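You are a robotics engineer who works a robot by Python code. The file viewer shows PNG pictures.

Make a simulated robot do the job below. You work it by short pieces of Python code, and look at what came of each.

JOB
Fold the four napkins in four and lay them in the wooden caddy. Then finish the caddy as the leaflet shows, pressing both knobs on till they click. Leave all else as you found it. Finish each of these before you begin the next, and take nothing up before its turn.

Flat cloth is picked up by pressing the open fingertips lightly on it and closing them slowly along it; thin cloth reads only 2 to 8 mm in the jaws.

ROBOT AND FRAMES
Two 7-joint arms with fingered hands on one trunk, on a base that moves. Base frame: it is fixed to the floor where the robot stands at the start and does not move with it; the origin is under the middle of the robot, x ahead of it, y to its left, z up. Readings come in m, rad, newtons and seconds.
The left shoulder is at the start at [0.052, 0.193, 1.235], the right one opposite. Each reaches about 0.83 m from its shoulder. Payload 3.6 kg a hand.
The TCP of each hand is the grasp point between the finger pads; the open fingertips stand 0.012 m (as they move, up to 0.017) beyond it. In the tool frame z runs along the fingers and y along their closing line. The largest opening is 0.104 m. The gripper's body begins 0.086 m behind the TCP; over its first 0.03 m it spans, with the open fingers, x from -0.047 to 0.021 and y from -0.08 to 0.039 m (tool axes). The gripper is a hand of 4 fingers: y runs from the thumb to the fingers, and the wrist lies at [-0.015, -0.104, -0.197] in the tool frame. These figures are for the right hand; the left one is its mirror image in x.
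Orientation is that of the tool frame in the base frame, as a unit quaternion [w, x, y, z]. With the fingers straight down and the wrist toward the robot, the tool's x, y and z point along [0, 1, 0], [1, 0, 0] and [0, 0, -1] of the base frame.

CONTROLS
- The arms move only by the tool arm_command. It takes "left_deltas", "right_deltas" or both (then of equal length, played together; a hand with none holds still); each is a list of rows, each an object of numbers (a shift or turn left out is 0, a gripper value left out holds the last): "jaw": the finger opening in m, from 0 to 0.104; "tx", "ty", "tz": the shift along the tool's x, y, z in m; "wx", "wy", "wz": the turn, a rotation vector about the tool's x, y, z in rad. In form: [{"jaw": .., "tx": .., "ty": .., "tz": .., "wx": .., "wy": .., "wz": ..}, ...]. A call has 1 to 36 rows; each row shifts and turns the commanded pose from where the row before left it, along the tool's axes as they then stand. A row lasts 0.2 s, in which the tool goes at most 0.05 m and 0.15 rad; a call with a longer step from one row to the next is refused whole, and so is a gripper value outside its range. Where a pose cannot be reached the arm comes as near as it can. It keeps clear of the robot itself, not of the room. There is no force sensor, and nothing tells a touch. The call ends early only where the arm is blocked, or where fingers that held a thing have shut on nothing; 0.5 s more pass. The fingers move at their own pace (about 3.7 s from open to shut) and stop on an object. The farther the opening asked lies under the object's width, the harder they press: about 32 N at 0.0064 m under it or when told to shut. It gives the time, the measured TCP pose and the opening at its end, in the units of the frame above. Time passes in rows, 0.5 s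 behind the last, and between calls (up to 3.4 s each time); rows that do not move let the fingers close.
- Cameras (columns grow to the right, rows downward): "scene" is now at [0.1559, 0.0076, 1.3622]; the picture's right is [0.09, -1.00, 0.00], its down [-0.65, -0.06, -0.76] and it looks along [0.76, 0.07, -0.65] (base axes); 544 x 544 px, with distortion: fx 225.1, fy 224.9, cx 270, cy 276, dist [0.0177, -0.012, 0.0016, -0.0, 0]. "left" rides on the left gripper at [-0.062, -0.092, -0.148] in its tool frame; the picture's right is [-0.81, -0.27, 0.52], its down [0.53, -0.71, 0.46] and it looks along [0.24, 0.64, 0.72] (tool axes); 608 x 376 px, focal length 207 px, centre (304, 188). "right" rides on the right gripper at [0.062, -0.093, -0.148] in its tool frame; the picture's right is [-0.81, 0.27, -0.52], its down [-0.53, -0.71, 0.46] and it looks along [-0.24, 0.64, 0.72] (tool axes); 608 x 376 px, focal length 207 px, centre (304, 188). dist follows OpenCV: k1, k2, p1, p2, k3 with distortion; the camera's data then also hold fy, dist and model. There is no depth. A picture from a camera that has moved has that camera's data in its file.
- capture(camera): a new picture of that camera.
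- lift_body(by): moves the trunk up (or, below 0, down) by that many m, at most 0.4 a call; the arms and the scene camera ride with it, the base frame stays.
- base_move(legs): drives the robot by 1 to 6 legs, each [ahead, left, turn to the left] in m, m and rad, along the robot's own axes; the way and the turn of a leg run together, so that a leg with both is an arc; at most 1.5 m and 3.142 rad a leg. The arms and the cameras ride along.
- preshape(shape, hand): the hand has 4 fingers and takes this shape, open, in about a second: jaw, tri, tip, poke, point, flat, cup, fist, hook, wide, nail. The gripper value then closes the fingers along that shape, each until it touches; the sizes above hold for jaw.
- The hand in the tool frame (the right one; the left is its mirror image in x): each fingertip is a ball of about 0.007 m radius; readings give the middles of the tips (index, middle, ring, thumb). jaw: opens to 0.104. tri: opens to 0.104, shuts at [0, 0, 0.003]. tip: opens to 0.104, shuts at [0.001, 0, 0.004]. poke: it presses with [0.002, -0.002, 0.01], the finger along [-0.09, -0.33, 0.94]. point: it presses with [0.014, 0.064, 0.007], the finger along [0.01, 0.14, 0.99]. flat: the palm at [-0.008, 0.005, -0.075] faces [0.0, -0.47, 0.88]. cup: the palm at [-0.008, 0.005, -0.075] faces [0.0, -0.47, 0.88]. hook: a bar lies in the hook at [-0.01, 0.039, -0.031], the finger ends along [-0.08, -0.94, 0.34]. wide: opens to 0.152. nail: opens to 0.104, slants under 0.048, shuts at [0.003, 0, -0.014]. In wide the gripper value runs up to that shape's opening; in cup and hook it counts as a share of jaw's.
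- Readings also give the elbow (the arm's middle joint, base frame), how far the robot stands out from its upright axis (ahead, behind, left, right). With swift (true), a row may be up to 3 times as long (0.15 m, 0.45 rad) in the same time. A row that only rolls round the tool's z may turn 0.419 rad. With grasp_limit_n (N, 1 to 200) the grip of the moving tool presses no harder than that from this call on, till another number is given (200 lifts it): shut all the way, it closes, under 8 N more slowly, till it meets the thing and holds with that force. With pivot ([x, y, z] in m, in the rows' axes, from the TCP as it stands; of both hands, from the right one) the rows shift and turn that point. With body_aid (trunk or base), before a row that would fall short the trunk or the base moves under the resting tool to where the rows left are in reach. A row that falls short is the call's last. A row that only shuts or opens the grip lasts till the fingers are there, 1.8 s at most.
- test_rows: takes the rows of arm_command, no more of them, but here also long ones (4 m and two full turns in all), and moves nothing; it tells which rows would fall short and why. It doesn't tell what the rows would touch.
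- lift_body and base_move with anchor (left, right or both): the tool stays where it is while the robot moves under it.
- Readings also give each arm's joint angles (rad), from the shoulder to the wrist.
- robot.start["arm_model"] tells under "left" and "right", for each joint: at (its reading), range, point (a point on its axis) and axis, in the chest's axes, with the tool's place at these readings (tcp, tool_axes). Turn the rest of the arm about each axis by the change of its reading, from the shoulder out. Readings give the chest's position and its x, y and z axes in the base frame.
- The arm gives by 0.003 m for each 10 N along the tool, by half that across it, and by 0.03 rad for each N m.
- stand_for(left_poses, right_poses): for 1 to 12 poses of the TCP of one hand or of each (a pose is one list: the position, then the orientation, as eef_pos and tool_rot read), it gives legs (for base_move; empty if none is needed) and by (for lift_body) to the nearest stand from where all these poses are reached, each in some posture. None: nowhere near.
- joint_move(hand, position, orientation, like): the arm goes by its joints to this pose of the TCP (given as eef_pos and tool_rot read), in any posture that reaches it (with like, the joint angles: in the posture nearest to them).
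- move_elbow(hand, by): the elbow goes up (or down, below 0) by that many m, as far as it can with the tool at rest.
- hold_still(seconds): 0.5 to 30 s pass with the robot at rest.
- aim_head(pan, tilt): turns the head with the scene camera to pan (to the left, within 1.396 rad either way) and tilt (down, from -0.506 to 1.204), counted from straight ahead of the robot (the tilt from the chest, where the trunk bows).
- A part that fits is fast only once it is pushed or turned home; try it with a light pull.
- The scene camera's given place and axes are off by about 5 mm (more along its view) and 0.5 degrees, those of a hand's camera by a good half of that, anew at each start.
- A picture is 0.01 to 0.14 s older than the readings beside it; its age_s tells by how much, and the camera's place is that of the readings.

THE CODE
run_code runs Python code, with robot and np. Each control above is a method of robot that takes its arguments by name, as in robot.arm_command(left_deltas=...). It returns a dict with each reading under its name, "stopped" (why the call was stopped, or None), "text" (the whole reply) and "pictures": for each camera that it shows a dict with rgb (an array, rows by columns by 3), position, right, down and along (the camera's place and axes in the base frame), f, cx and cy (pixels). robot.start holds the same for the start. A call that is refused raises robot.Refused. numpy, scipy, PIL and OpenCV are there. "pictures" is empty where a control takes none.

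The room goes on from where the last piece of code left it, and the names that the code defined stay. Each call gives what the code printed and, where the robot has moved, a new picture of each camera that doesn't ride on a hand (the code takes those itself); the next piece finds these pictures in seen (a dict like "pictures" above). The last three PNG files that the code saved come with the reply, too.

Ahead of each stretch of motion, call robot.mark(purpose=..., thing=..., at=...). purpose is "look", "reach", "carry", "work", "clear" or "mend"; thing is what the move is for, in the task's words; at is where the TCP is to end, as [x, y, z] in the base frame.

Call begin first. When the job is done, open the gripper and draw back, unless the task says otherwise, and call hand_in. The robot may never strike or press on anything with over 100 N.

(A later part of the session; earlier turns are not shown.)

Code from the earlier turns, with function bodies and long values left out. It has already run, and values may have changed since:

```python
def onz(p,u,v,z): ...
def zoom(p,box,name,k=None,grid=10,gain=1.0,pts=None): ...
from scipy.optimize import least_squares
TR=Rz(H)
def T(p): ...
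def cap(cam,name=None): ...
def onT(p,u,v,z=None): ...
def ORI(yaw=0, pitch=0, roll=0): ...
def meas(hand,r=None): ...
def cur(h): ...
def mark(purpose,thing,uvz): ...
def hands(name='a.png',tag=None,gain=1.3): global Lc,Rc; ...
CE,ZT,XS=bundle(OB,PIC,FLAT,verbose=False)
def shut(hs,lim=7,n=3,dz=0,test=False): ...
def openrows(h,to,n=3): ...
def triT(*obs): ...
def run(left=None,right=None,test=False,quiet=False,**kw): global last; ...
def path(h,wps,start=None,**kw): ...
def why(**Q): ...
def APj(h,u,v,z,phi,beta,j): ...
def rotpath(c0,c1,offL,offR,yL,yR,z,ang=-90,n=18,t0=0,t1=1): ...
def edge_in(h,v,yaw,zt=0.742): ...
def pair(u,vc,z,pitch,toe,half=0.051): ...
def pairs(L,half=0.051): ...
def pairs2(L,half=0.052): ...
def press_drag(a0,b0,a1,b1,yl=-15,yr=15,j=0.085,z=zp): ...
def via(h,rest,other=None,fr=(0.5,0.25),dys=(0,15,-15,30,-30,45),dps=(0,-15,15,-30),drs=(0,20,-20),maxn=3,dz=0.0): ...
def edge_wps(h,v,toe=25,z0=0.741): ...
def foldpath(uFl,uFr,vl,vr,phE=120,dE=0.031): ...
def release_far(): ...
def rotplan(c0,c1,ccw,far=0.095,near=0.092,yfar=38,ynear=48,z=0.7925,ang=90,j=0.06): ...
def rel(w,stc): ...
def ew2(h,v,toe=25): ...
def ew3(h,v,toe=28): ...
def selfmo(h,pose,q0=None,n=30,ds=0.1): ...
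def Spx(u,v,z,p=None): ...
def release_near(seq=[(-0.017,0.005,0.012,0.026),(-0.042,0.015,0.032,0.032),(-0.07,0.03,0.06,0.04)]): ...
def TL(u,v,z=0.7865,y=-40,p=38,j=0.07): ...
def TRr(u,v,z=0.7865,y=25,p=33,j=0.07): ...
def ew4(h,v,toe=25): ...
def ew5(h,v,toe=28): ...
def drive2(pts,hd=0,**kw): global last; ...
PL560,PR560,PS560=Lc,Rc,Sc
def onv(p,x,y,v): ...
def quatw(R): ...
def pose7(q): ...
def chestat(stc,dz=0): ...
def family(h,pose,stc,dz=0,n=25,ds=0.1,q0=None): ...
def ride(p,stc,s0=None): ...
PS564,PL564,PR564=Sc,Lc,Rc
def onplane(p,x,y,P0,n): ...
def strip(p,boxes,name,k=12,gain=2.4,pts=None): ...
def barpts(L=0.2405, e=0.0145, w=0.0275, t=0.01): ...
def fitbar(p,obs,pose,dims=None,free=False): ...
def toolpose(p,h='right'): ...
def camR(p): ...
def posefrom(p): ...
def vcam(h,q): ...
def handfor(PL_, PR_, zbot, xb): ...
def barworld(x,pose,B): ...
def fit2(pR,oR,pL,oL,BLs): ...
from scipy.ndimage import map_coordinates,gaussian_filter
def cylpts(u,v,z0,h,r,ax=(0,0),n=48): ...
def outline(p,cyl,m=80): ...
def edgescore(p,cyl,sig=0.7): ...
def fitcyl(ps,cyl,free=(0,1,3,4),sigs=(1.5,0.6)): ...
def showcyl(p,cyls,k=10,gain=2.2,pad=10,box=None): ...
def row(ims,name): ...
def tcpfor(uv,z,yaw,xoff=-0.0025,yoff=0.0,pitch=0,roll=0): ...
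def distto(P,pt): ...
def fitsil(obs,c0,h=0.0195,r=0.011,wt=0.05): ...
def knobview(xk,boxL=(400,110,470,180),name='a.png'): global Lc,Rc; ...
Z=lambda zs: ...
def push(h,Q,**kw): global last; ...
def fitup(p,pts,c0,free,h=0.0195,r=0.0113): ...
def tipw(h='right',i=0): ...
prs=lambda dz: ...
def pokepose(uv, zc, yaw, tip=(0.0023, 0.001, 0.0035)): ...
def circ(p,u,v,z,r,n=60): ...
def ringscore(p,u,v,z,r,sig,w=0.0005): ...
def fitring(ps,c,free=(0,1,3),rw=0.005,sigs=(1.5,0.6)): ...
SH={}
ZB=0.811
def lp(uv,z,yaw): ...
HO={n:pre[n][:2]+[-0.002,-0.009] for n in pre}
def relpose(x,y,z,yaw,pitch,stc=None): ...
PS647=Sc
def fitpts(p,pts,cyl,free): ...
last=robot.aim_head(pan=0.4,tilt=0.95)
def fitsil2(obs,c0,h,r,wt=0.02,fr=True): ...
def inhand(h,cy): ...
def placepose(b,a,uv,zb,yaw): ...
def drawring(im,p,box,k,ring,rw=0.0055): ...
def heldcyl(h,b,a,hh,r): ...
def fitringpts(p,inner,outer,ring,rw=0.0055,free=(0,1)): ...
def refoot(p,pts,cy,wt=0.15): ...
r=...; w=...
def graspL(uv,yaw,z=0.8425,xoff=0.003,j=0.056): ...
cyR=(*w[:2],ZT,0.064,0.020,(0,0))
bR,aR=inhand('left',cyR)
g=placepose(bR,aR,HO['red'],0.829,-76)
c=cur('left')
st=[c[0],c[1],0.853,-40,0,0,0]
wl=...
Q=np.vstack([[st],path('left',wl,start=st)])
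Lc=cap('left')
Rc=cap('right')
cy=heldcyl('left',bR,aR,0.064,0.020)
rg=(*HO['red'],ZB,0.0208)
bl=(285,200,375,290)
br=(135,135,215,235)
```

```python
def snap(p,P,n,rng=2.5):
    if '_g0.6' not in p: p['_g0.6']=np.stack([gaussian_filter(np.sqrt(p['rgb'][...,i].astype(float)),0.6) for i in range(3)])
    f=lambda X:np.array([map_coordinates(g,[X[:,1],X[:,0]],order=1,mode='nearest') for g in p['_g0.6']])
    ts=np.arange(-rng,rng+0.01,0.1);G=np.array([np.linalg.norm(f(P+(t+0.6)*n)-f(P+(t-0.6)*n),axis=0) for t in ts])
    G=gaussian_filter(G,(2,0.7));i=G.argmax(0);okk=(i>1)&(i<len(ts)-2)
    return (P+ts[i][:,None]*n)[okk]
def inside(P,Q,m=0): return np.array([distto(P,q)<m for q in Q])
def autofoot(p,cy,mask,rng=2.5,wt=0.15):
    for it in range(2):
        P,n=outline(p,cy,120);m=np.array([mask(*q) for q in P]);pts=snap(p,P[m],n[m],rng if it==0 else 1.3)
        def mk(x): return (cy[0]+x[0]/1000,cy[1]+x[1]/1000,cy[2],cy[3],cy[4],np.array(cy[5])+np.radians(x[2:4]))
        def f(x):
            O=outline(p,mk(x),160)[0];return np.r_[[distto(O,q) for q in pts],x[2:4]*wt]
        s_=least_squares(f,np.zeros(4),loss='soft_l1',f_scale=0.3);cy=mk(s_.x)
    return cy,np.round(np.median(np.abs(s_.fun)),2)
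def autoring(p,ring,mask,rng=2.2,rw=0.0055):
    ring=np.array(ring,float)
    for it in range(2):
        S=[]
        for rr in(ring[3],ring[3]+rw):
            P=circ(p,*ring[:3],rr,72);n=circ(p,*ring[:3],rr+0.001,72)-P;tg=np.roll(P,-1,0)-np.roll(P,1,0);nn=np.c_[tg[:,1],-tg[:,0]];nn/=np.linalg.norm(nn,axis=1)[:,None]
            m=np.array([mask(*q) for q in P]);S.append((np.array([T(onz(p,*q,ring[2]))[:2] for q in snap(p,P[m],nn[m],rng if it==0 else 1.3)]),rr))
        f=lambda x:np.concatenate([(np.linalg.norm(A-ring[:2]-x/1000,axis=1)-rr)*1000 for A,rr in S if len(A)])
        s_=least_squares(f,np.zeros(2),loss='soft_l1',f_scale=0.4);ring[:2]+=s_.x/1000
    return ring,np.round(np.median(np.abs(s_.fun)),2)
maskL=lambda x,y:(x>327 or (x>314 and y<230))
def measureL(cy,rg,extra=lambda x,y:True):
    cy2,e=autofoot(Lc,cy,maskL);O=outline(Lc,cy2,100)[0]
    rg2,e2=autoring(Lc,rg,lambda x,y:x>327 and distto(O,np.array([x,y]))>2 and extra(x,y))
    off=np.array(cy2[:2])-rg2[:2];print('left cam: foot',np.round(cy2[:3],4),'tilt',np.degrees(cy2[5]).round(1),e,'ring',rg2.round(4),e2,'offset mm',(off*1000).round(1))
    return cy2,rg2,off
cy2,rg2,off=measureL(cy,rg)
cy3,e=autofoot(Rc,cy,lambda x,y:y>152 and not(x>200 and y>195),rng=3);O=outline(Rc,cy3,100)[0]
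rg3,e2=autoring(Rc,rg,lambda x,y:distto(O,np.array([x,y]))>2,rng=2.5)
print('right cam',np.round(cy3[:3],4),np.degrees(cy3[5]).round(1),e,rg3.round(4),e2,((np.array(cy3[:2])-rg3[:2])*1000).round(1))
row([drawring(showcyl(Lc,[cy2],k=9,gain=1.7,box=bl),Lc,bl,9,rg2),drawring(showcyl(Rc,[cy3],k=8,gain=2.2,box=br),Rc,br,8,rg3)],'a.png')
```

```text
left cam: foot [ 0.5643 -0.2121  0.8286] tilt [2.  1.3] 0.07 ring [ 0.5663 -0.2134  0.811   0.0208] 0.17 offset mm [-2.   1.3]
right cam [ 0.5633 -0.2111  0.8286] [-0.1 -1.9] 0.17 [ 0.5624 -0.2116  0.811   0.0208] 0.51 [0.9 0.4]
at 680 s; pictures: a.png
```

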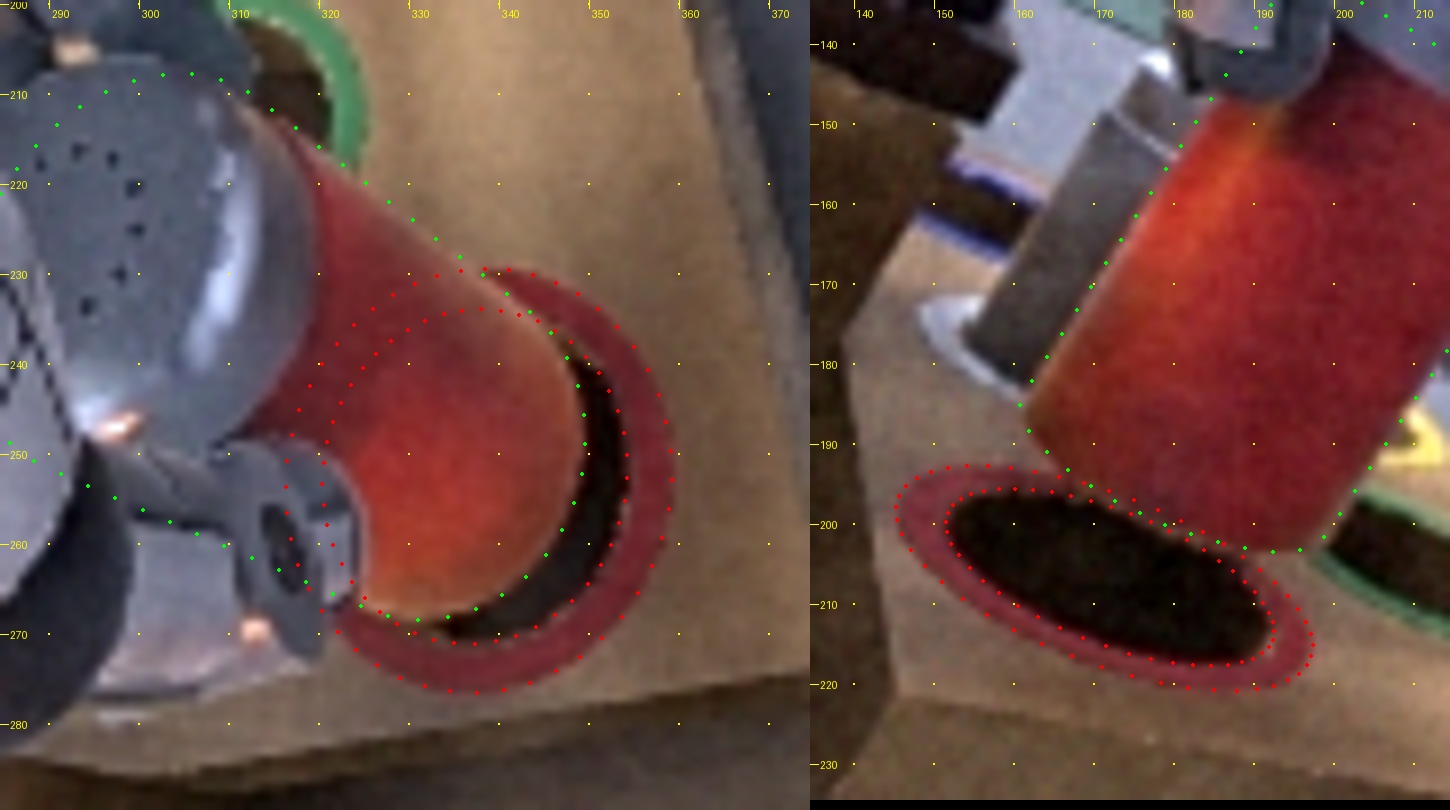

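```python
bR,aR=inhand('left',cy2)
c=cur('left');d=np.array([0.002,-0.0015,0,0,0,0,0])
run(left=np.array([c+d-[0,0,z,0,0,0,0] for z in(0.006,0.012,0.0158)]))
Lc=cap('left');Rc=cap('right');cy=heldcyl('left',bR,aR,0.064,0.020);print(np.round(cy[:3],4),rg2)
row([drawring(showcyl(Lc,[cy],k=9,gain=1.7,box=bl),Lc,bl,9,rg2),zoom(Rc,br,None,k=8,gain=2.2)],'a.png')
```

```text
t 680.9
left at [ 0.5645 -0.2162  0.8729] [-75.8  -0.1  -0.3] w 0.032 | err mm [ 0.4  0.2 -0. ] tips [[0.0229, 0.0037], [0.0234, 0.0038], [0.0171, 0.0], [-0.0251, 0.0035]]
[ 0.5666 -0.2131  0.8132] [ 0.56629121 -0.21338911  0.811       0.0208    ]
at 681 s; pictures: scene, a.png
```

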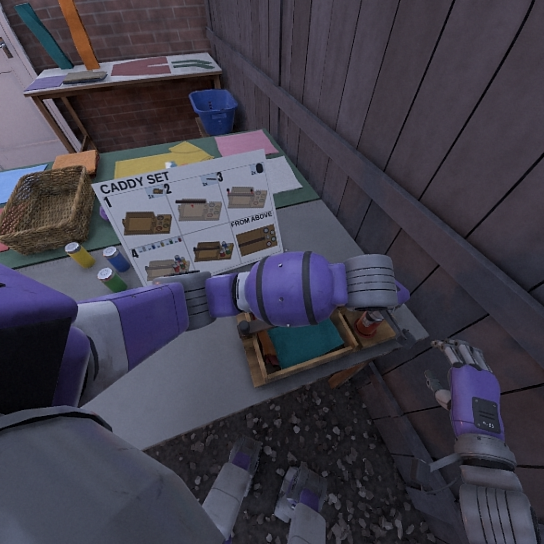

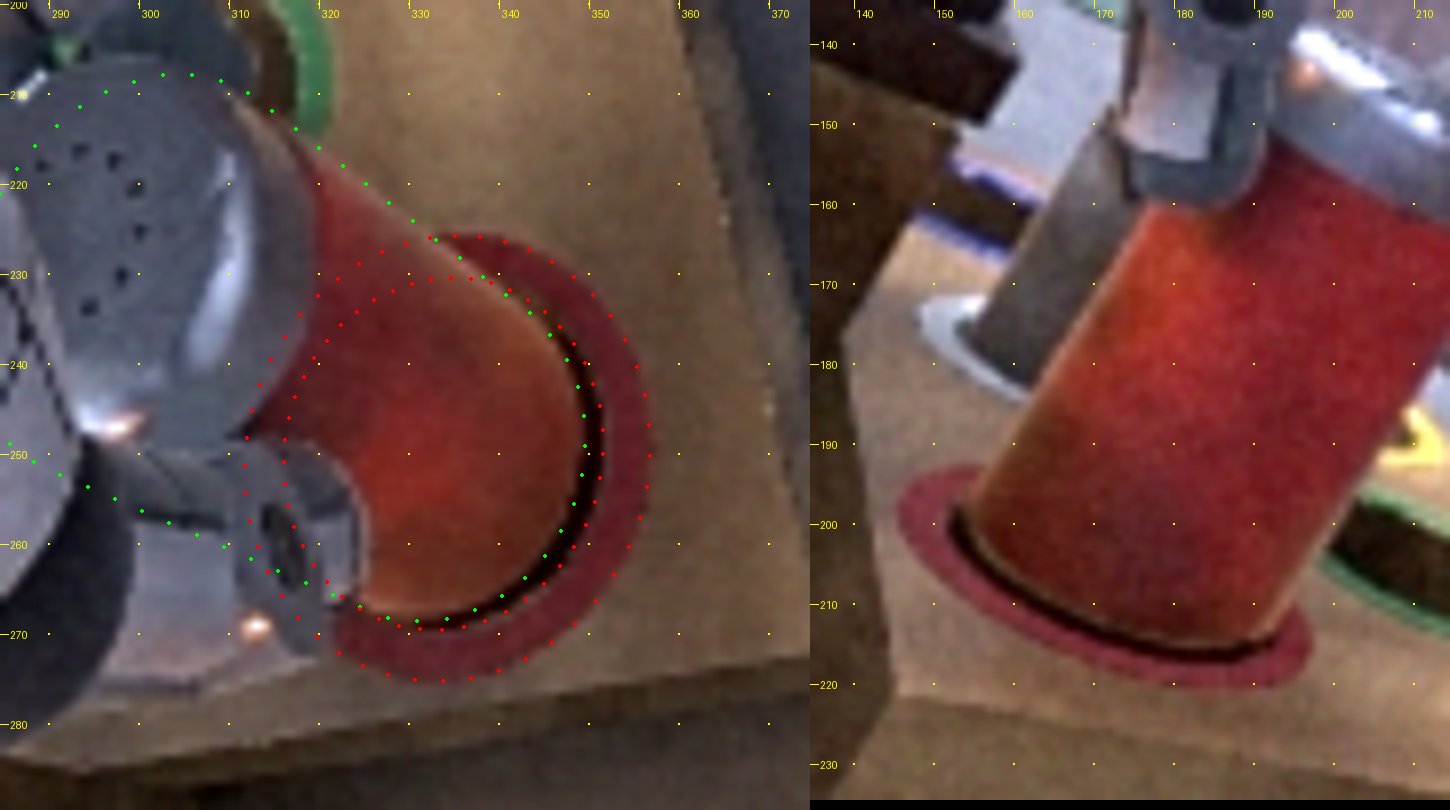

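```python
def insertL(cy,dxy=(0,0),zf=0.7903):
    c=cur('left');c[:2]+=dxy;D=cy[2]-zf
    run(left=np.array([c-[0,0,z,0,0,0,0] for z in(0.002,0.005,0.010,0.016,D-0.002,D)]))
insertL(cy,(-0.0002,-0.0002))
Lc=cap('left');Rc=cap('right');cy=heldcyl('left',bR,aR,0.064,0.020);print(np.round(cy[:3],4))
row([drawring(showcyl(Lc,[cy],k=9,gain=1.7,box=bl),Lc,bl,9,rg2),zoom(Rc,br,None,k=8,gain=2.2)],'a.png')
```

```text
t 682.4
left at [ 0.5639 -0.2165  0.8503] [-75.8   0.   -0.4] w 0.0317 | err mm [-0.   0.1  0.3] tips [[0.0229, 0.0037], [0.0234, 0.0038], [0.0171, 0.0], [-0.0251, 0.0035]]
[ 0.5661 -0.2135  0.7906]
at 682 s; pictures: scene, a.png
```

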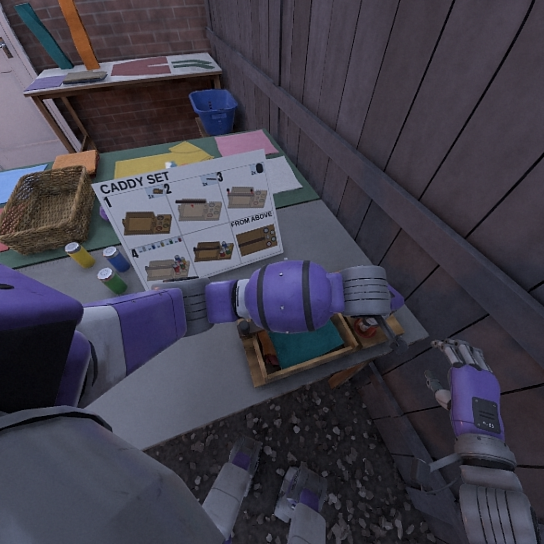

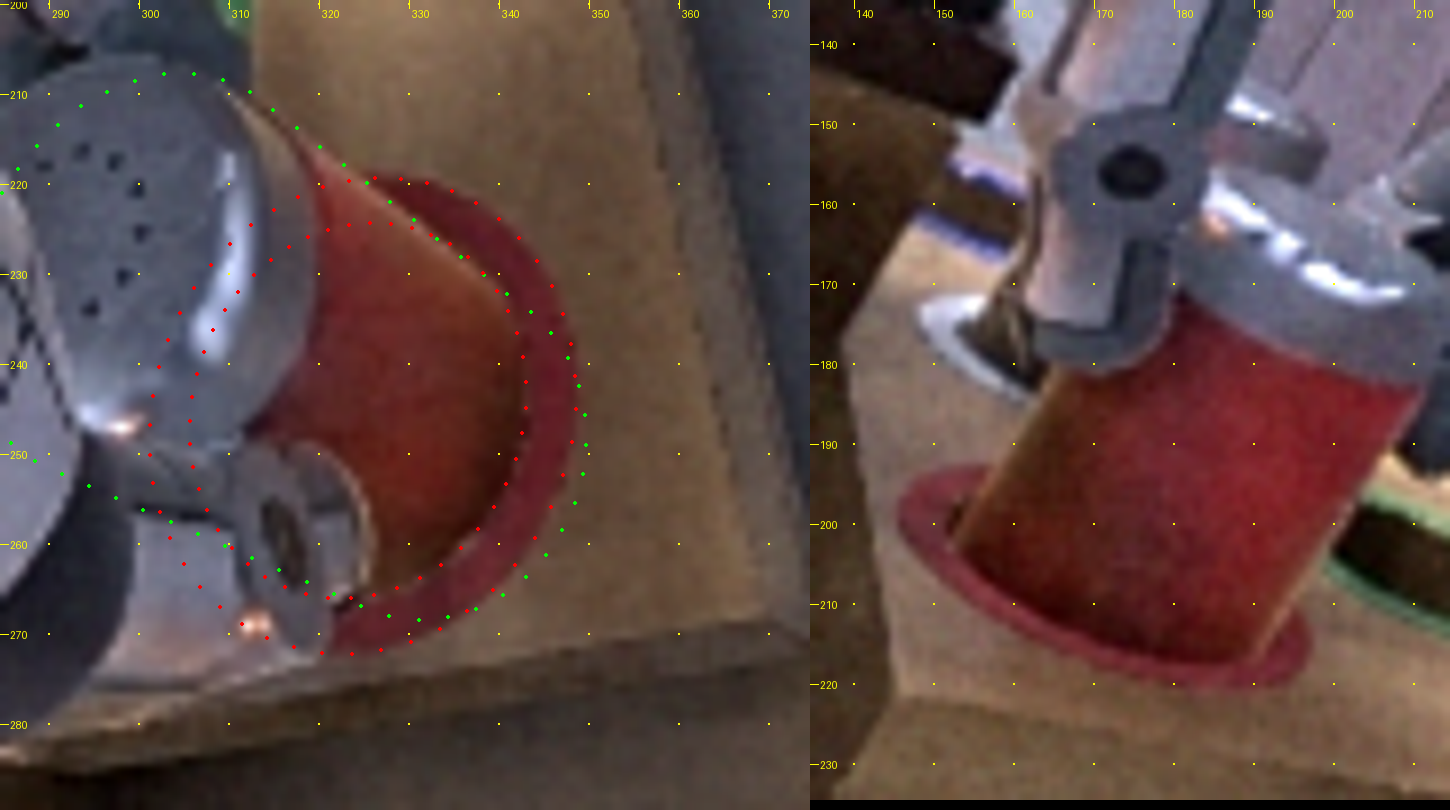

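```python
mark('clear','red shaker',cur('left')[:3]+np.array([0,0,0.05]))
run(left=openrows('left',0.053,n=1),quiet=True)
Sc=cap('scene');PS683=Sc
row([zoom(PS564,(255,180,335,305),None,k=6,gain=1.5),zoom(PS647,(95,195,195,325),None,k=6,gain=1.5)],'a.png')
for n in('green','blue','yellow'):
    a=fitcyl([PS564,PS647,Sc],[*SH[n][:2],ZT,0.076,0.0197],free=(0,1));print(n,a,SH[n][:2])
```

```text
green [0.9116 0.3719 0.7827 0.076  0.0197] [0.9107 0.3724]
blue [0.993  0.3653 0.7827 0.076  0.0197] [0.9928 0.3658]
yellow [1.0476 0.47   0.7827 0.076  0.0197] [1.0496 0.4716]
at 684 s; pictures: scene, a.png
```

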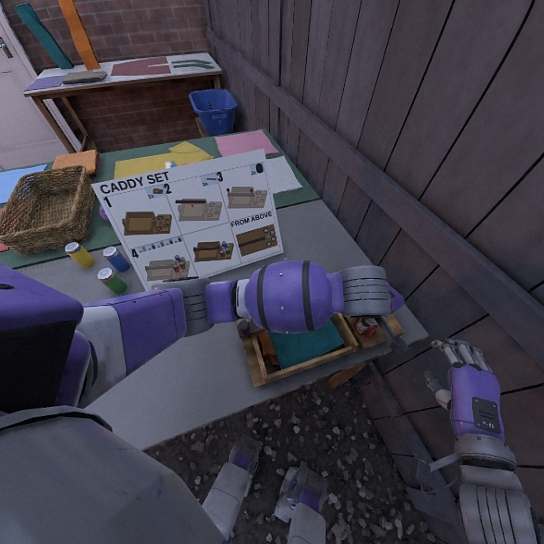

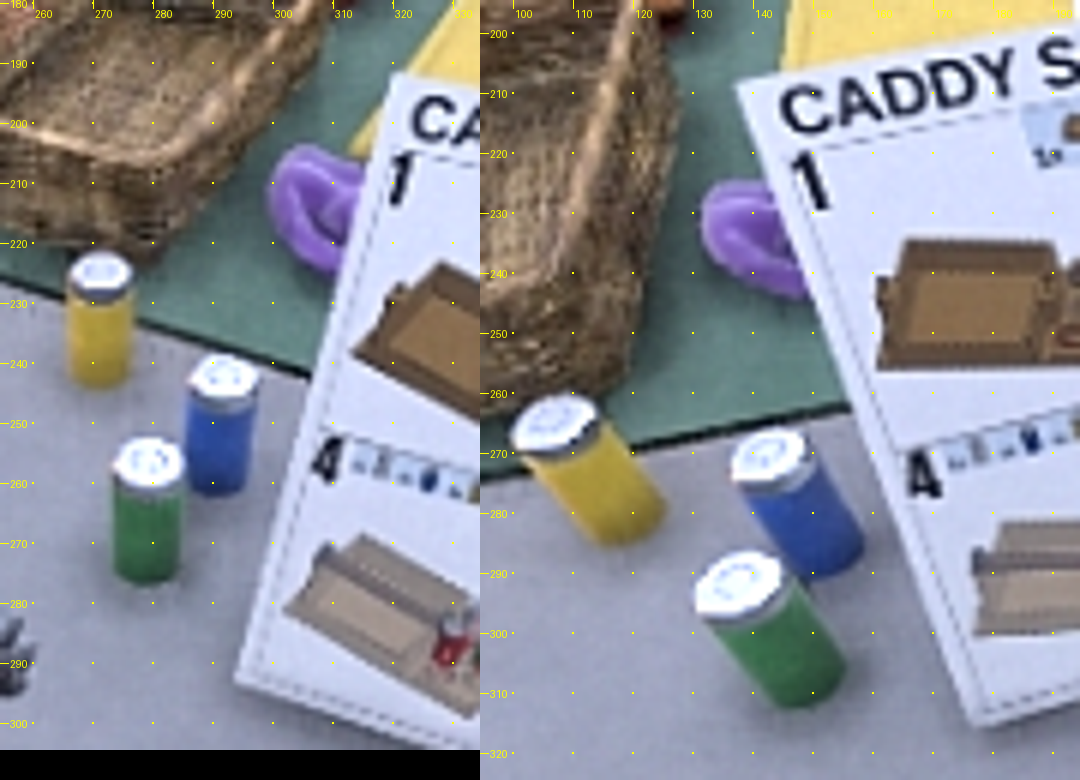

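```python
print(onT(PS564,293.5,293),onT(PS647,176.5,315.5))
print(triT((PS564,319.7,191.3),(PS560,234.5,151.2)),triT((PS564,319.7,191.3),(PL564,293.5,135.5)))
c=cur('left')
BLU=np.array([0.993,0.3655]);g=tcpfor(BLU,0.888,-8,xoff=0.003)
st=[c[0],c[1],0.866,-76,0,0,0.053]
wl=[[c[0]+0.003,c[1]+0.005,0.903,-75,0,0,0.053],[0.63,-0.11,0.92,-66,0,0,0.056],[0.77,0.08,0.915,-46,0,0,0.056],[0.845,0.27,0.91,-26,0,0,0.056],[0.915,0.365,0.905,-13,0,0,0.056],[0.98,0.365,0.896,-8,0,0,0.056],g+[0.056]]
Q=np.vstack([[st],path('left',wl,start=st,step=0.047)]);print(len(Q));why(left=Q)
def leafclear(Q):
    # least distance of the left hand's outline points from the leaflet's front panel
    A=np.array([0.853,0.282,ZT]);B=np.array([0.879,-0.127,ZT]);C=np.array([1.0,0.292,1.048]);e1=B-A;e2=C-A
    G=np.array([A+a*e1+b*e2 for a in np.linspace(0,1,45) for b in np.linspace(0,1,32)])
    Ht=np.array([[x,y,z] for x in(-0.014,0.036) for y,z in((0.04,0.005),(0.058,-0.03),(0.05,-0.07))]+[[-0.024,0.039,-0.09],[0.047,0.039,-0.09],[-0.024,-0.08,-0.1],[-0.082,-0.08,-0.135],[0.003,0.02,0.06],[-0.017,0,0.06],[0.023,0,0.06],[0.06,-0.104,-0.197],[-0.03,-0.104,-0.197],[0.015,-0.055,-0.2]])
    return np.array([np.linalg.norm((q[:3]+(TR.T@ORI(*q[3:6])@Ht.T).T)[:,None]-G[None],axis=2).min() for q in Q]).round(3)
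print(leafclear(Q))
```

```text
[0.8566 0.2948 0.7827] [0.8598 0.2953 0.7827]
(array([1.004 , 0.3035, 1.0462]), [0.0017, 0.0017]) (array([1.0028, 0.3027, 1.0471]), [0.002, 0.002])
22
every row is in reach
[0.305 0.306 0.307 0.292 0.266 0.242 0.215 0.188 0.159 0.132 0.107 0.086
 0.069 0.054 0.038 0.02  0.018 0.034 0.044 0.055 0.068 0.072]
at 684 s; pictures: scene
```

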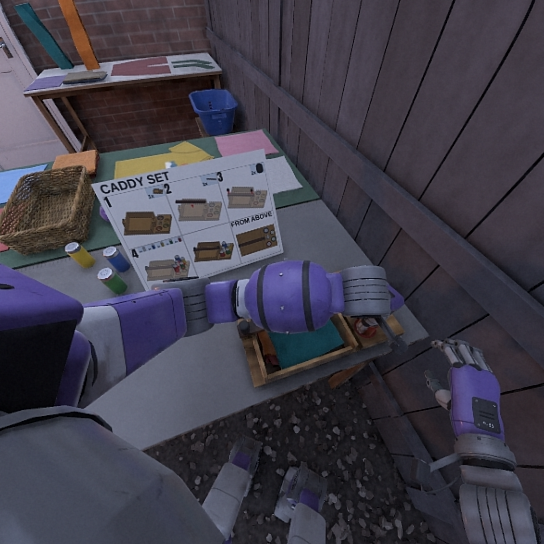

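```python
def leafclear(Q,held=True):
    A=np.array([0.858,0.295,ZT]);B=np.array([0.879,-0.127,ZT]);C=np.array([1.0035,0.303,1.047]);e1=B-A;e2=C-A
    G=np.array([A+a*e1+b*e2 for a in np.linspace(0,1,45) for b in np.linspace(0,1,32)])
    Ht=np.array([[x,y,z] for x in(-0.014,0.036) for y,z in((0.04,0.005),(0.058,-0.03),(0.05,-0.07))]+[[-0.024,0.039,-0.09],[0.047,0.039,-0.09],[-0.024,-0.08,-0.1],[-0.082,-0.08,-0.135],[0.06,-0.104,-0.197],[-0.03,-0.104,-0.197],[0.015,-0.055,-0.2],[-0.02,0,0],[-0.01,-0.035,0],[-0.024,-0.02,-0.09]]+([[0.003,0.02,0.06],[-0.017,0,0.06],[0.023,0,0.06]] if held else []))
    return np.array([np.linalg.norm((q[:3]+(TR.T@ORI(*q[3:6])@Ht.T).T)[:,None]-G[None],axis=2).min() for q in Q]).round(3)
BEND=[[0.765,0.08,0.925,-46,0,0],[0.81,0.25,0.93,-26,0,0],[0.855,0.36,0.925,-13,0,0]]
wl=[[c[0]+0.003,c[1]+0.005,0.903,-75,0,0,0.053],[0.63,-0.11,0.92,-66,0,0,0.056]]+[b+[0.056] for b in BEND]+[[0.93,0.38,0.912,-9,0,0,0.056],[0.983,0.368,0.898,-8,0,0,0.056],g+[0.056]]
Q=np.vstack([[st],path('left',wl,start=st,step=0.047)]);print(len(Q),leafclear(Q,False))
mark('reach','blue shaker',[g[0],g[1],0.8425])
if leafclear(Q,False).min()>0.028: run(left=Q)
print(T(last['left_elbow']).round(3))
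Lc=cap('left');PL689=Lc
k=fitcyl([Lc],[*BLU,ZT,0.075,0.0197],free=(0,1));print(k)
row([showcyl(Lc,[k],k=7,pad=25,gain=1.7)],'a.png');hands('b.png',gain=1.6)
```

```text
23 [0.306 0.308 0.312 0.298 0.269 0.244 0.219 0.192 0.165 0.139 0.117 0.102
 0.091 0.081 0.071 0.058 0.061 0.051 0.052 0.048 0.051 0.043 0.041]
t 688.8
left at [0.992  0.3635 0.8888] [-7.8 -0.1 -0.1] w 0.0551 | err mm [-0.6  0.9  0.8] tips [[0.0333, 0.0039], [0.0342, 0.0038], [0.0344, 0.0001], [-0.0364, 0.0028]]
[0.71  0.433 1.309]
[0.9919 0.3639 0.7827 0.075  0.0197]
at 689 s; pictures: scene, a.png, b.png
```

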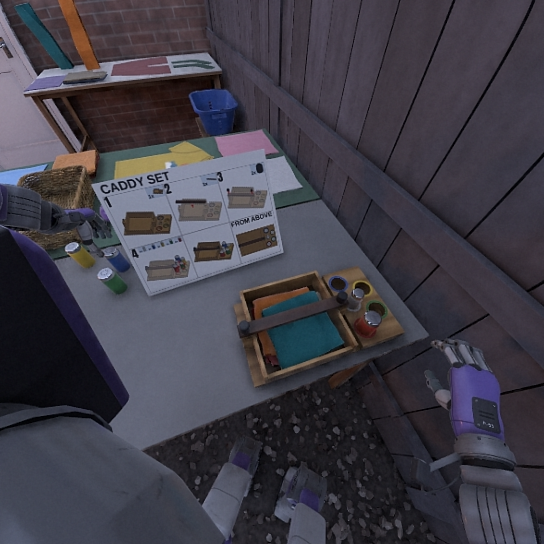

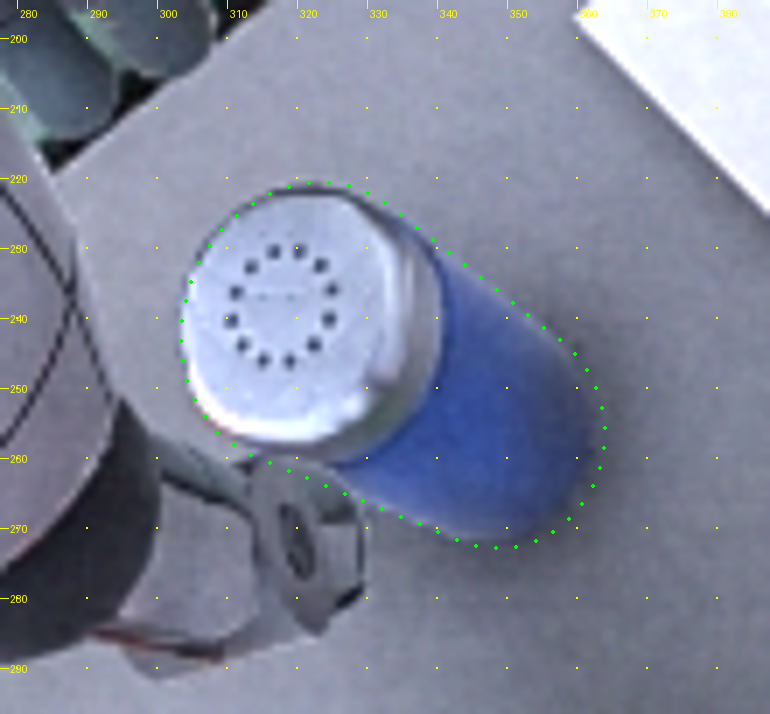

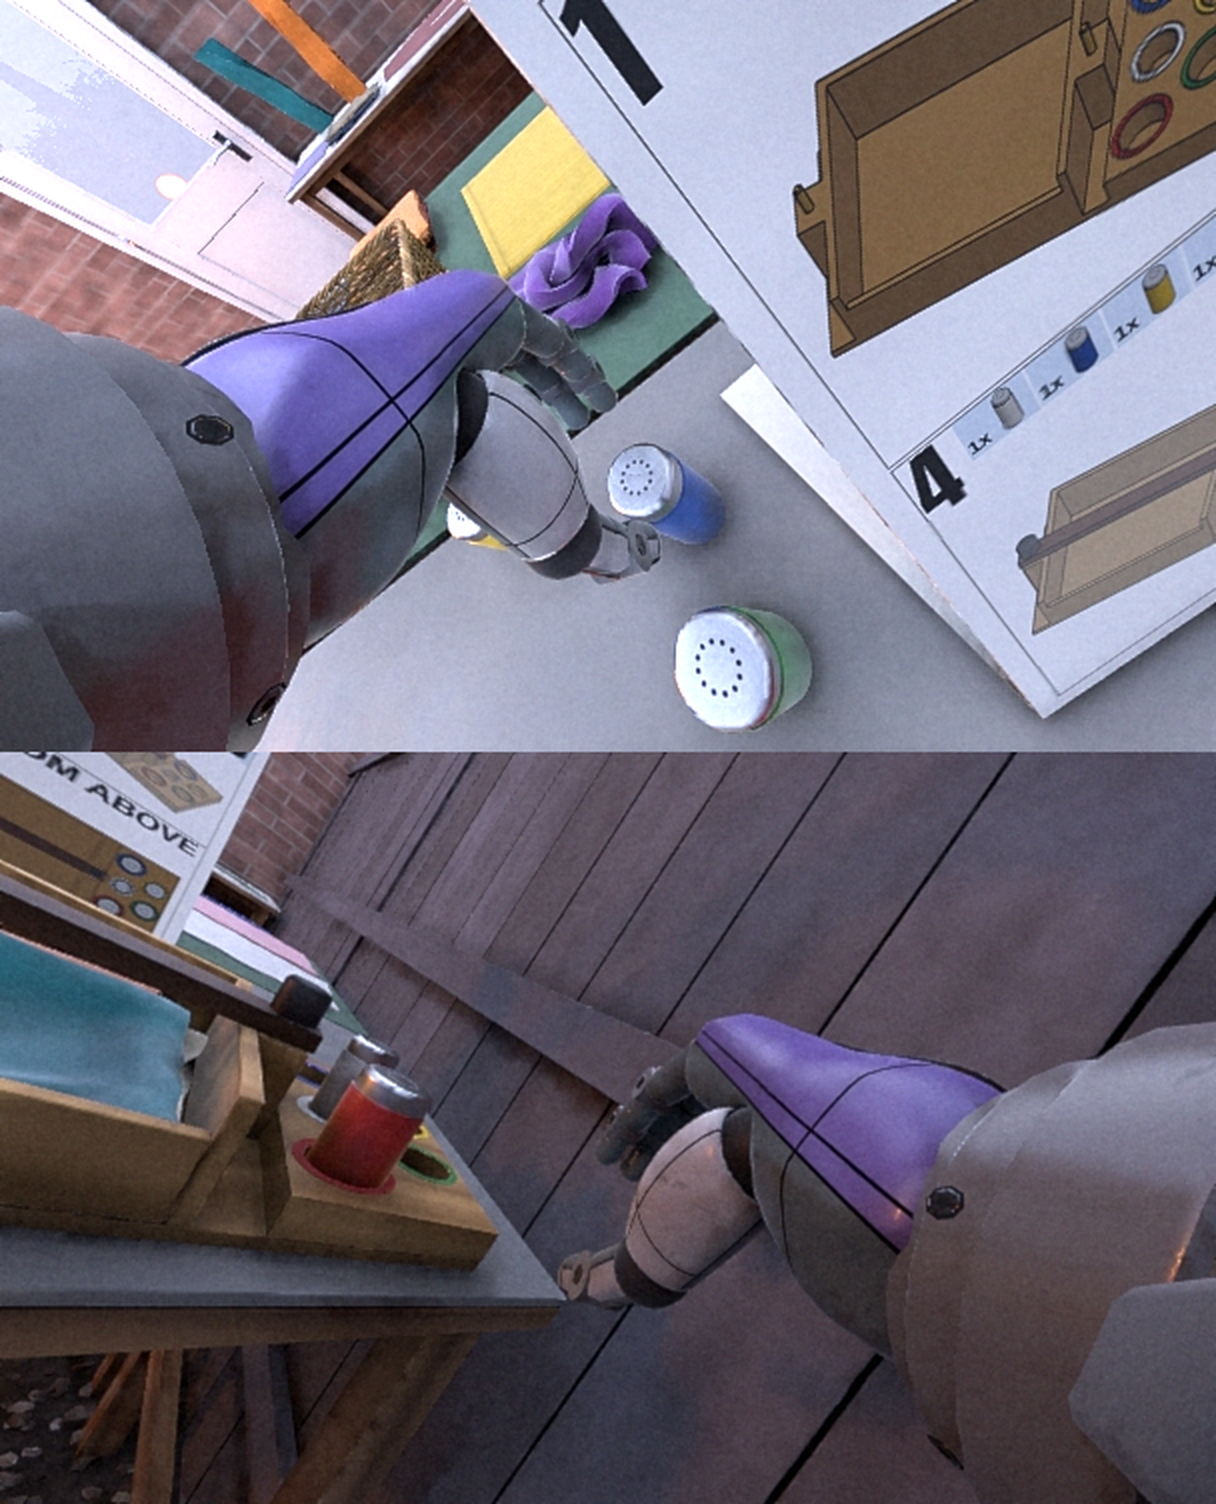

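```python
t=onT(Lc,317.8,238.4,0.86);print(t,'green cap',onT(Lc,359.7,333.5,0.86))
GRN=onT(Lc,359.7,333.5,0.86)[:2]
BLU=(k[:2]+t[:2])/2
print(leafclear(np.array([tcpfor(BLU,0.8425,-8,xoff=0.003)]),False))
graspL(BLU,-8)
Lc=cap('left');PL692=Lc
cyB,e=autofoot(Lc,(*BLU,ZT,0.064,0.020,(0,0)),maskL,wt=0.5);print(np.round(cyB[:3],4),np.degrees(cyB[5]).round(1),e)
bB,aB=inhand('left',cyB);print((bB*1000).round(1),aB.round(3))
row([showcyl(Lc,[cyB],k=9,pad=20,gain=1.7)],'a.png')
```

```text
[0.9936 0.3651 0.86  ] green cap [0.9126 0.3713 0.86  ]
[0.048]
t 691.6
left at [0.9914 0.362  0.8424] [-7.8 -0.1 -0.1] w 0.0328 | err mm [-0.9  0.4 -0.1] tips [[0.0224, 0.0041], [0.0228, 0.004], [0.0165, -0.0005], [-0.0252, 0.0031]]
[[-0.0053, 0.0224, 0.0041], [0.0113, 0.0228, 0.004], [0.0269, 0.0165, -0.0005], [0.0001, -0.0252, 0.0031]]
[0.9924 0.3656 0.7827] [-0.9 -0.3] 0.11
[ 3.8  0.6 59.7] [ 0.013 -0.008 -1.   ]
at 692 s; pictures: scene, a.png
```

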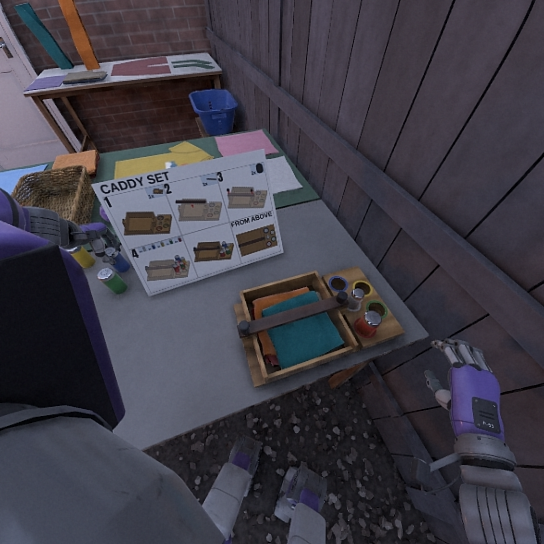

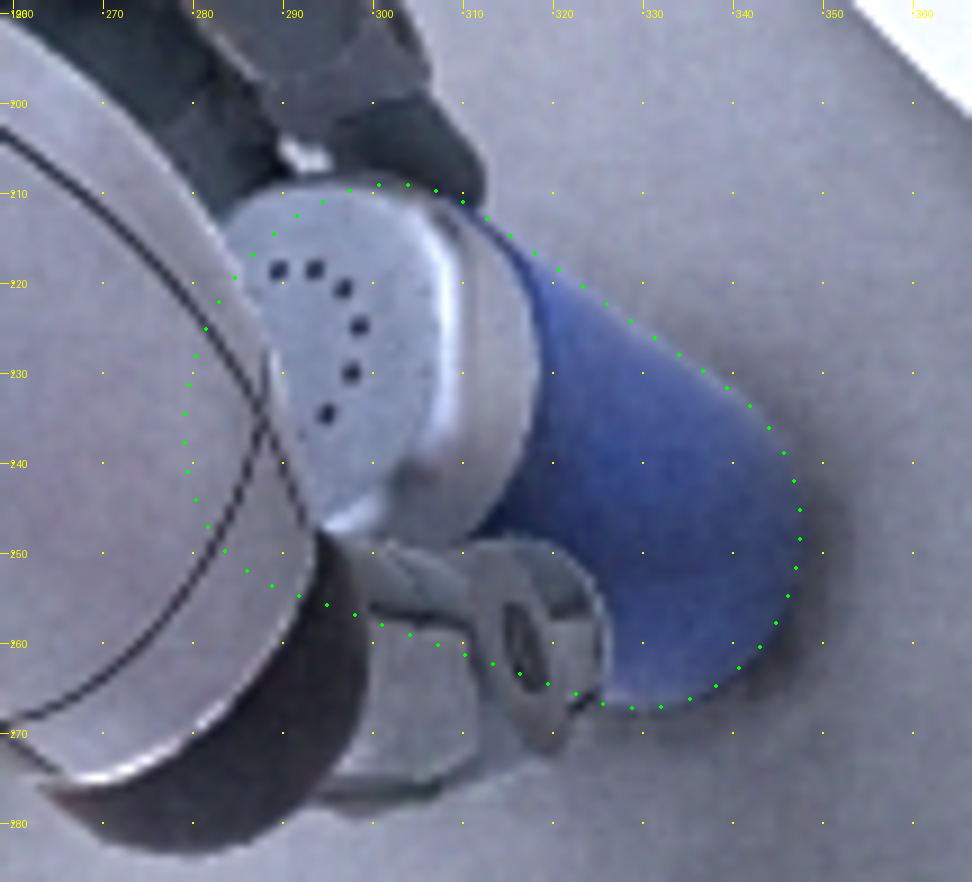

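```python
g=placepose(bB,aB,HO['blue']+[0.0012,0.0],0.829,-55)
mark('carry','blue shaker',[g[0],g[1],0.851])
c=cur('left');st=[c[0],c[1],0.853,-8,0,0,0]
wl=[[c[0]-0.002,c[1]+0.008,0.915,-8,0,0,0],[0.94,0.385,0.943,-9,0,0,0],[0.86,0.365,0.942,-13,0,0,0],[0.812,0.25,0.938,-25,0,0,0],[0.775,0.06,0.938,-42,0,0,0],[0.725,-0.14,0.938,-52,0,0,0],[g[0]+0.002,g[1]+0.003,0.915,-55,g[4],g[5],0],g+[0]]
Q=np.vstack([[st],path('left',wl,start=st)]);print(len(Q),leafclear(Q));print(Q[:7,:3].round(3),Q[-6:,:3].round(3));why(left=Q)
```

```text
26 [0.045 0.044 0.043 0.044 0.049 0.056 0.055 0.057 0.059 0.058 0.066 0.076
 0.084 0.091 0.099 0.107 0.116 0.126 0.137 0.147 0.158 0.172 0.185 0.19
 0.187 0.185]
[[0.992 0.362 0.853]
 [0.992 0.362 0.858]
 [0.992 0.363 0.874]
 [0.991 0.366 0.901]
 [0.977 0.377 0.93 ]
 [0.941 0.385 0.943]
 [0.901 0.38  0.943]] [[ 0.728 -0.128  0.938]
 [ 0.717 -0.166  0.936]
 [ 0.706 -0.2    0.927]
 [ 0.7   -0.218  0.91 ]
 [ 0.699 -0.219  0.894]
 [ 0.698 -0.219  0.889]]
every row is in reach
at 692 s; pictures: scene
```

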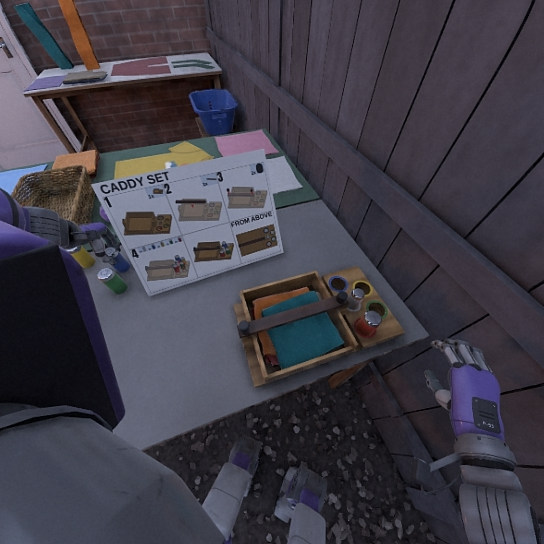

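```python
run(left=Q)
print(T(last['left_elbow']).round(3),last['left_fingertips'])
Lc=cap('left');Rc=cap('right');PL698=Lc
cy=heldcyl('left',bB,aB,0.064,0.020);rg=(*(HO['blue']+[0.0012,0]),ZB,0.0208)
cy2,rg2,off=measureL(cy,rg)
row([drawring(showcyl(Lc,[cy2],k=11,gain=1.9,box=bl),Lc,bl,11,rg2)],'a.png')
```

```text
t 697.2
left at [ 0.6986 -0.2196  0.888 ] [-54.8  -0.2   0.6] w 0.032 | err mm [ 0.2 -0.2 -0.6] tips [[0.0213, 0.0039], [0.0228, 0.004], [0.0155, -0.0006], [-0.0252, 0.0031]]
[0.692 0.153 1.028] [[-0.0057, 0.0213, 0.0039], [0.0113, 0.0228, 0.004], [0.026, 0.0155, -0.0006], [0.0001, -0.0252, 0.0031]]
left cam: foot [ 0.7016 -0.2162  0.8283] tilt [-2.1  0.6] 0.11 ring [ 0.7018 -0.2164  0.811   0.0208] 0.1 offset mm [-0.2  0.2]
at 697 s; pictures: scene, a.png
```

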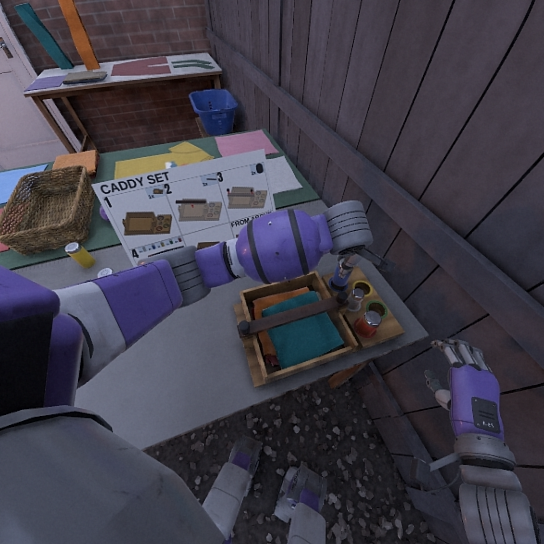

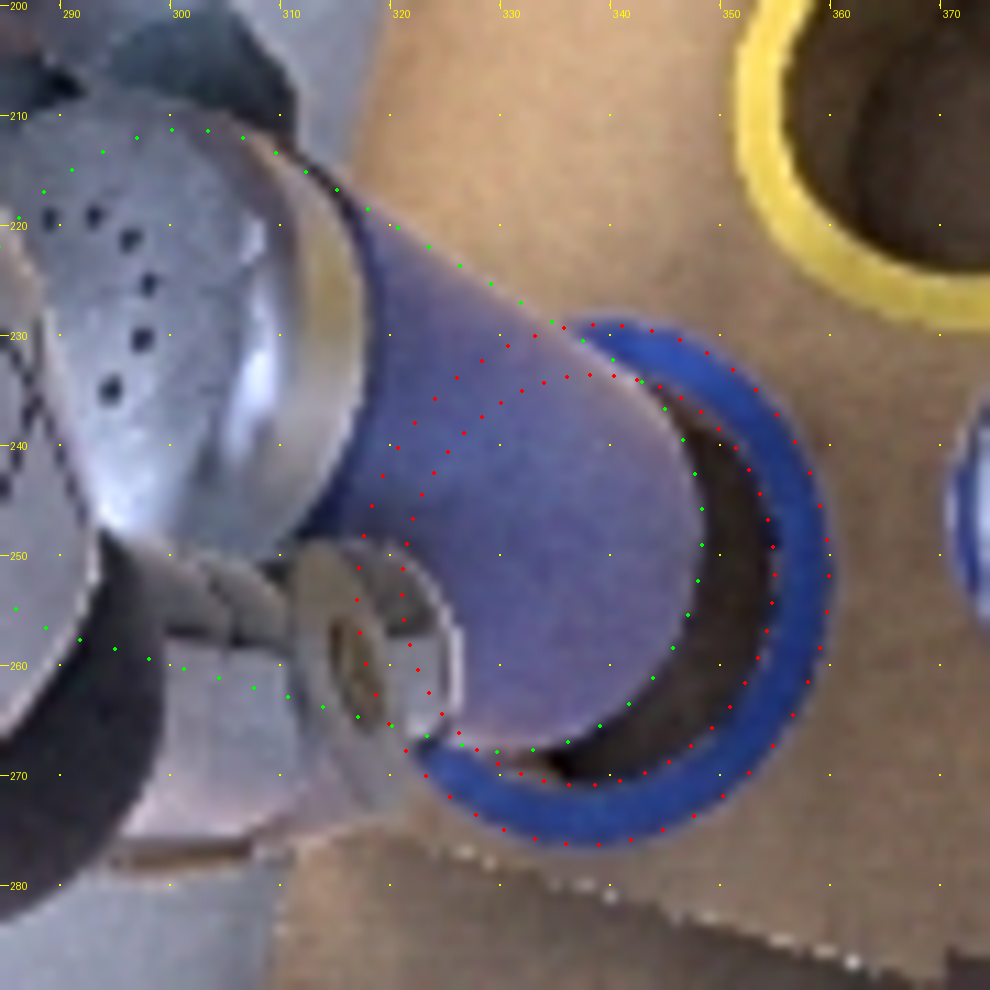

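```python
def seat(cy2,off,zf=0.7903):
    c=cur('left');c[:2]-=off;e0=T(meas('left')[0])[2]-cur('left')[2];D=cy2[2]-zf;D1=cy2[2]-0.806
    run(left=np.array([c-[0,0,z,0,0,0,0] for z in(0.006,0.012,D1-0.006,D1-0.003,D1)]))
    e1=T(meas('left')[0])[2]-cur('left')[2];p=cap('left')
    # has the shaker moved in the hand?
    A=np.sqrt(Lc['rgb'][212:240,286:304].astype(float)).mean(2);Bm=np.sqrt(p['rgb'][208:244,282:308].astype(float)).mean(2)
    import cv2
    hp=lambda X:(X-gaussian_filter(X,2)).astype(np.float32)
    m=cv2.matchTemplate(hp(Bm),hp(A),cv2.TM_CCOEFF_NORMED);sh=np.array(np.unravel_index(m.argmax(),m.shape))-4
    print('lag change mm',round((e1-e0)*1000,1),'cap shift px',sh,round(float(m.max()),2))
    if e1-e0<0.0015 and np.abs(sh).max()<=1:
        run(left=np.array([c-[0,0,z,0,0,0,0] for z in(D1+0.006,D-0.003,D)]));return True
    return False
bB,aB=inhand('left',cy2)
okk=seat(cy2,off);print(okk)
Lc=cap('left');cy=heldcyl('left',bB,aB,0.064,0.020);print(np.round(cy[:3],4))
row([drawring(showcyl(Lc,[cy],k=11,gain=1.9,box=bl),Lc,bl,11,rg2)],'a.png')
```

```text
t 698.6
left at [ 0.6983 -0.2197  0.8662] [-54.8  -0.2   0.6] w 0.0306 | err mm [-0.3 -0.1 -0.1] tips [[0.0213, 0.0039], [0.0228, 0.004], [0.0155, -0.0006], [-0.0252, 0.0031]]
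lag change mm 0.5 cap shift px [1 0] 0.77
t 699.5
left at [ 0.699  -0.2197  0.8509] [-54.8  -0.5   0.9] w 0.0306 | err mm [ 0.4 -0.1  0.3] tips [[0.0213, 0.0039], [0.0228, 0.004], [0.0155, -0.0006], [-0.0252, 0.0031]]
True
[ 0.7021 -0.2159  0.7913]
at 700 s; pictures: scene, a.png
```

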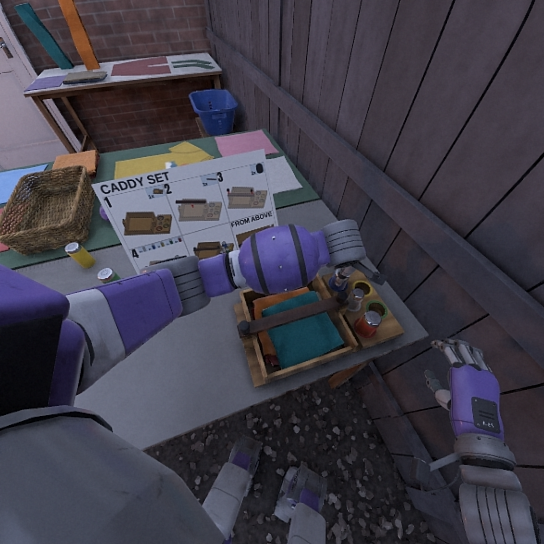

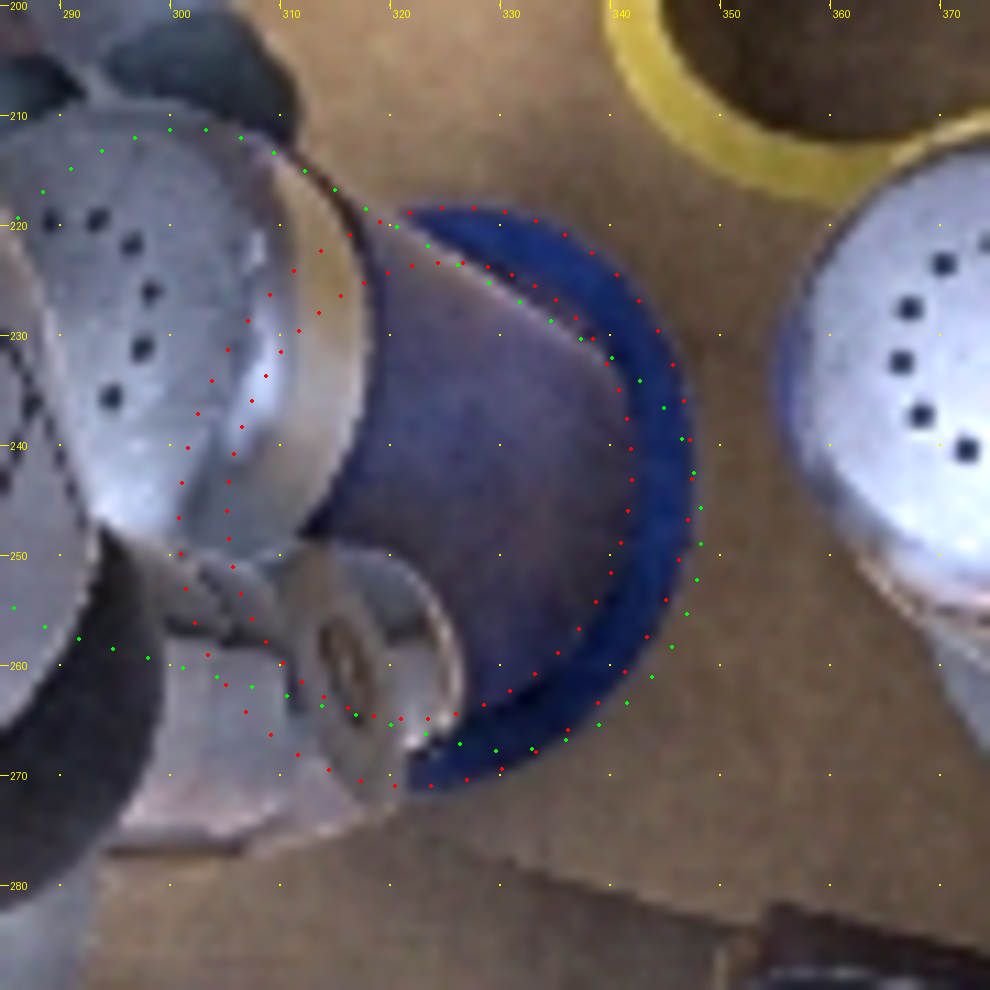

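```python
ry,e=autoring(PL698,(*HO['yellow'],ZB,0.0208),lambda x,y:True,rng=3);print(ry,e,HO['yellow'])
mark('clear','blue shaker',cur('left')[:3]+np.array([0,0,0.05]))
run(left=openrows('left',0.053,n=1),quiet=True)
print('basket foot',onT(PS564,277,224),onT(PS647,112,260),'rim',[onT(PS564,280,206,z) for z in(0.86,0.88,0.9)])
print(triT((PS564,283,204),(PS560,163.5,181.5)))
c=cur('left');YEL=np.array([1.048,0.4705]);g=tcpfor(YEL,0.888,8,xoff=0.003)
st=[c[0],c[1],0.866,-55,0,0,0.053]
wl=[[c[0]+0.002,c[1]+0.005,0.903,-55,0,0,0.053],[0.725,-0.11,0.92,-52,0,0,0.056]]+[b+[0.056] for b in BEND[:2]]+[[0.87,0.38,0.925,-10,0,0,0.056],[0.96,0.44,0.915,2,0,0,0.056],[1.035,0.464,0.90,8,0,0,0.056],g+[0.056]]
Q=np.vstack([[st],path('left',wl,start=st,step=0.047)]);print(len(Q),leafclear(Q,False))
why(left=np.vstack([Q,[g[:2]+[0.865]+g[3:]+[0.056],g[:2]+[0.842]+g[3:]+[0.056]]]))
```

```text
[ 0.66683004 -0.27192684  0.811       0.0208    ] 0.22 [ 0.666  -0.2734]
basket foot [1.1577 0.4996 0.7827] [1.162  0.5083 0.7827] rim [array([1.1726, 0.4954, 0.86  ]), array([1.1426, 0.4817, 0.88  ]), array([1.1127, 0.468 , 0.9   ])]
(array([0.7488, 0.3781, 1.1012]), [0.0781, 0.0781])
23 [0.183 0.186 0.192 0.182 0.162 0.15  0.14  0.131 0.121 0.11  0.1   0.089
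 0.077 0.064 0.055 0.05  0.065 0.091 0.111 0.094 0.076 0.073 0.074]
every row is in reach
at 701 s; pictures: scene
```

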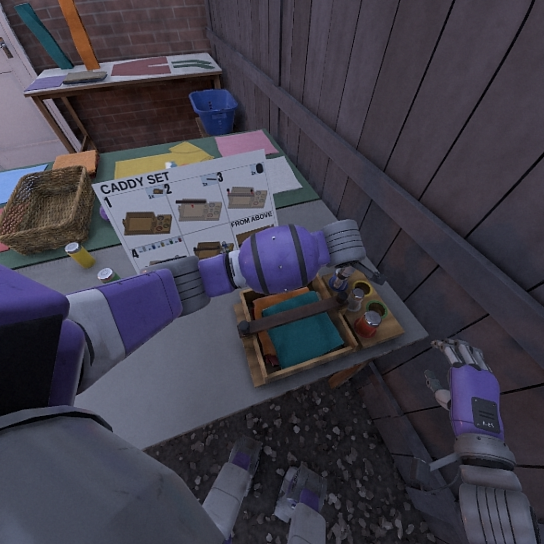

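```python
row([zoom(PS560,(150,140,230,220),None,k=6,gain=1.6),zoom(PS564,(230,160,320,250),None,k=5,gain=1.6),zoom(PL689,(150,95,240,170),None,k=6,gain=1.8)],'a.png')
```

```text
at 701 s; pictures: a.png
```

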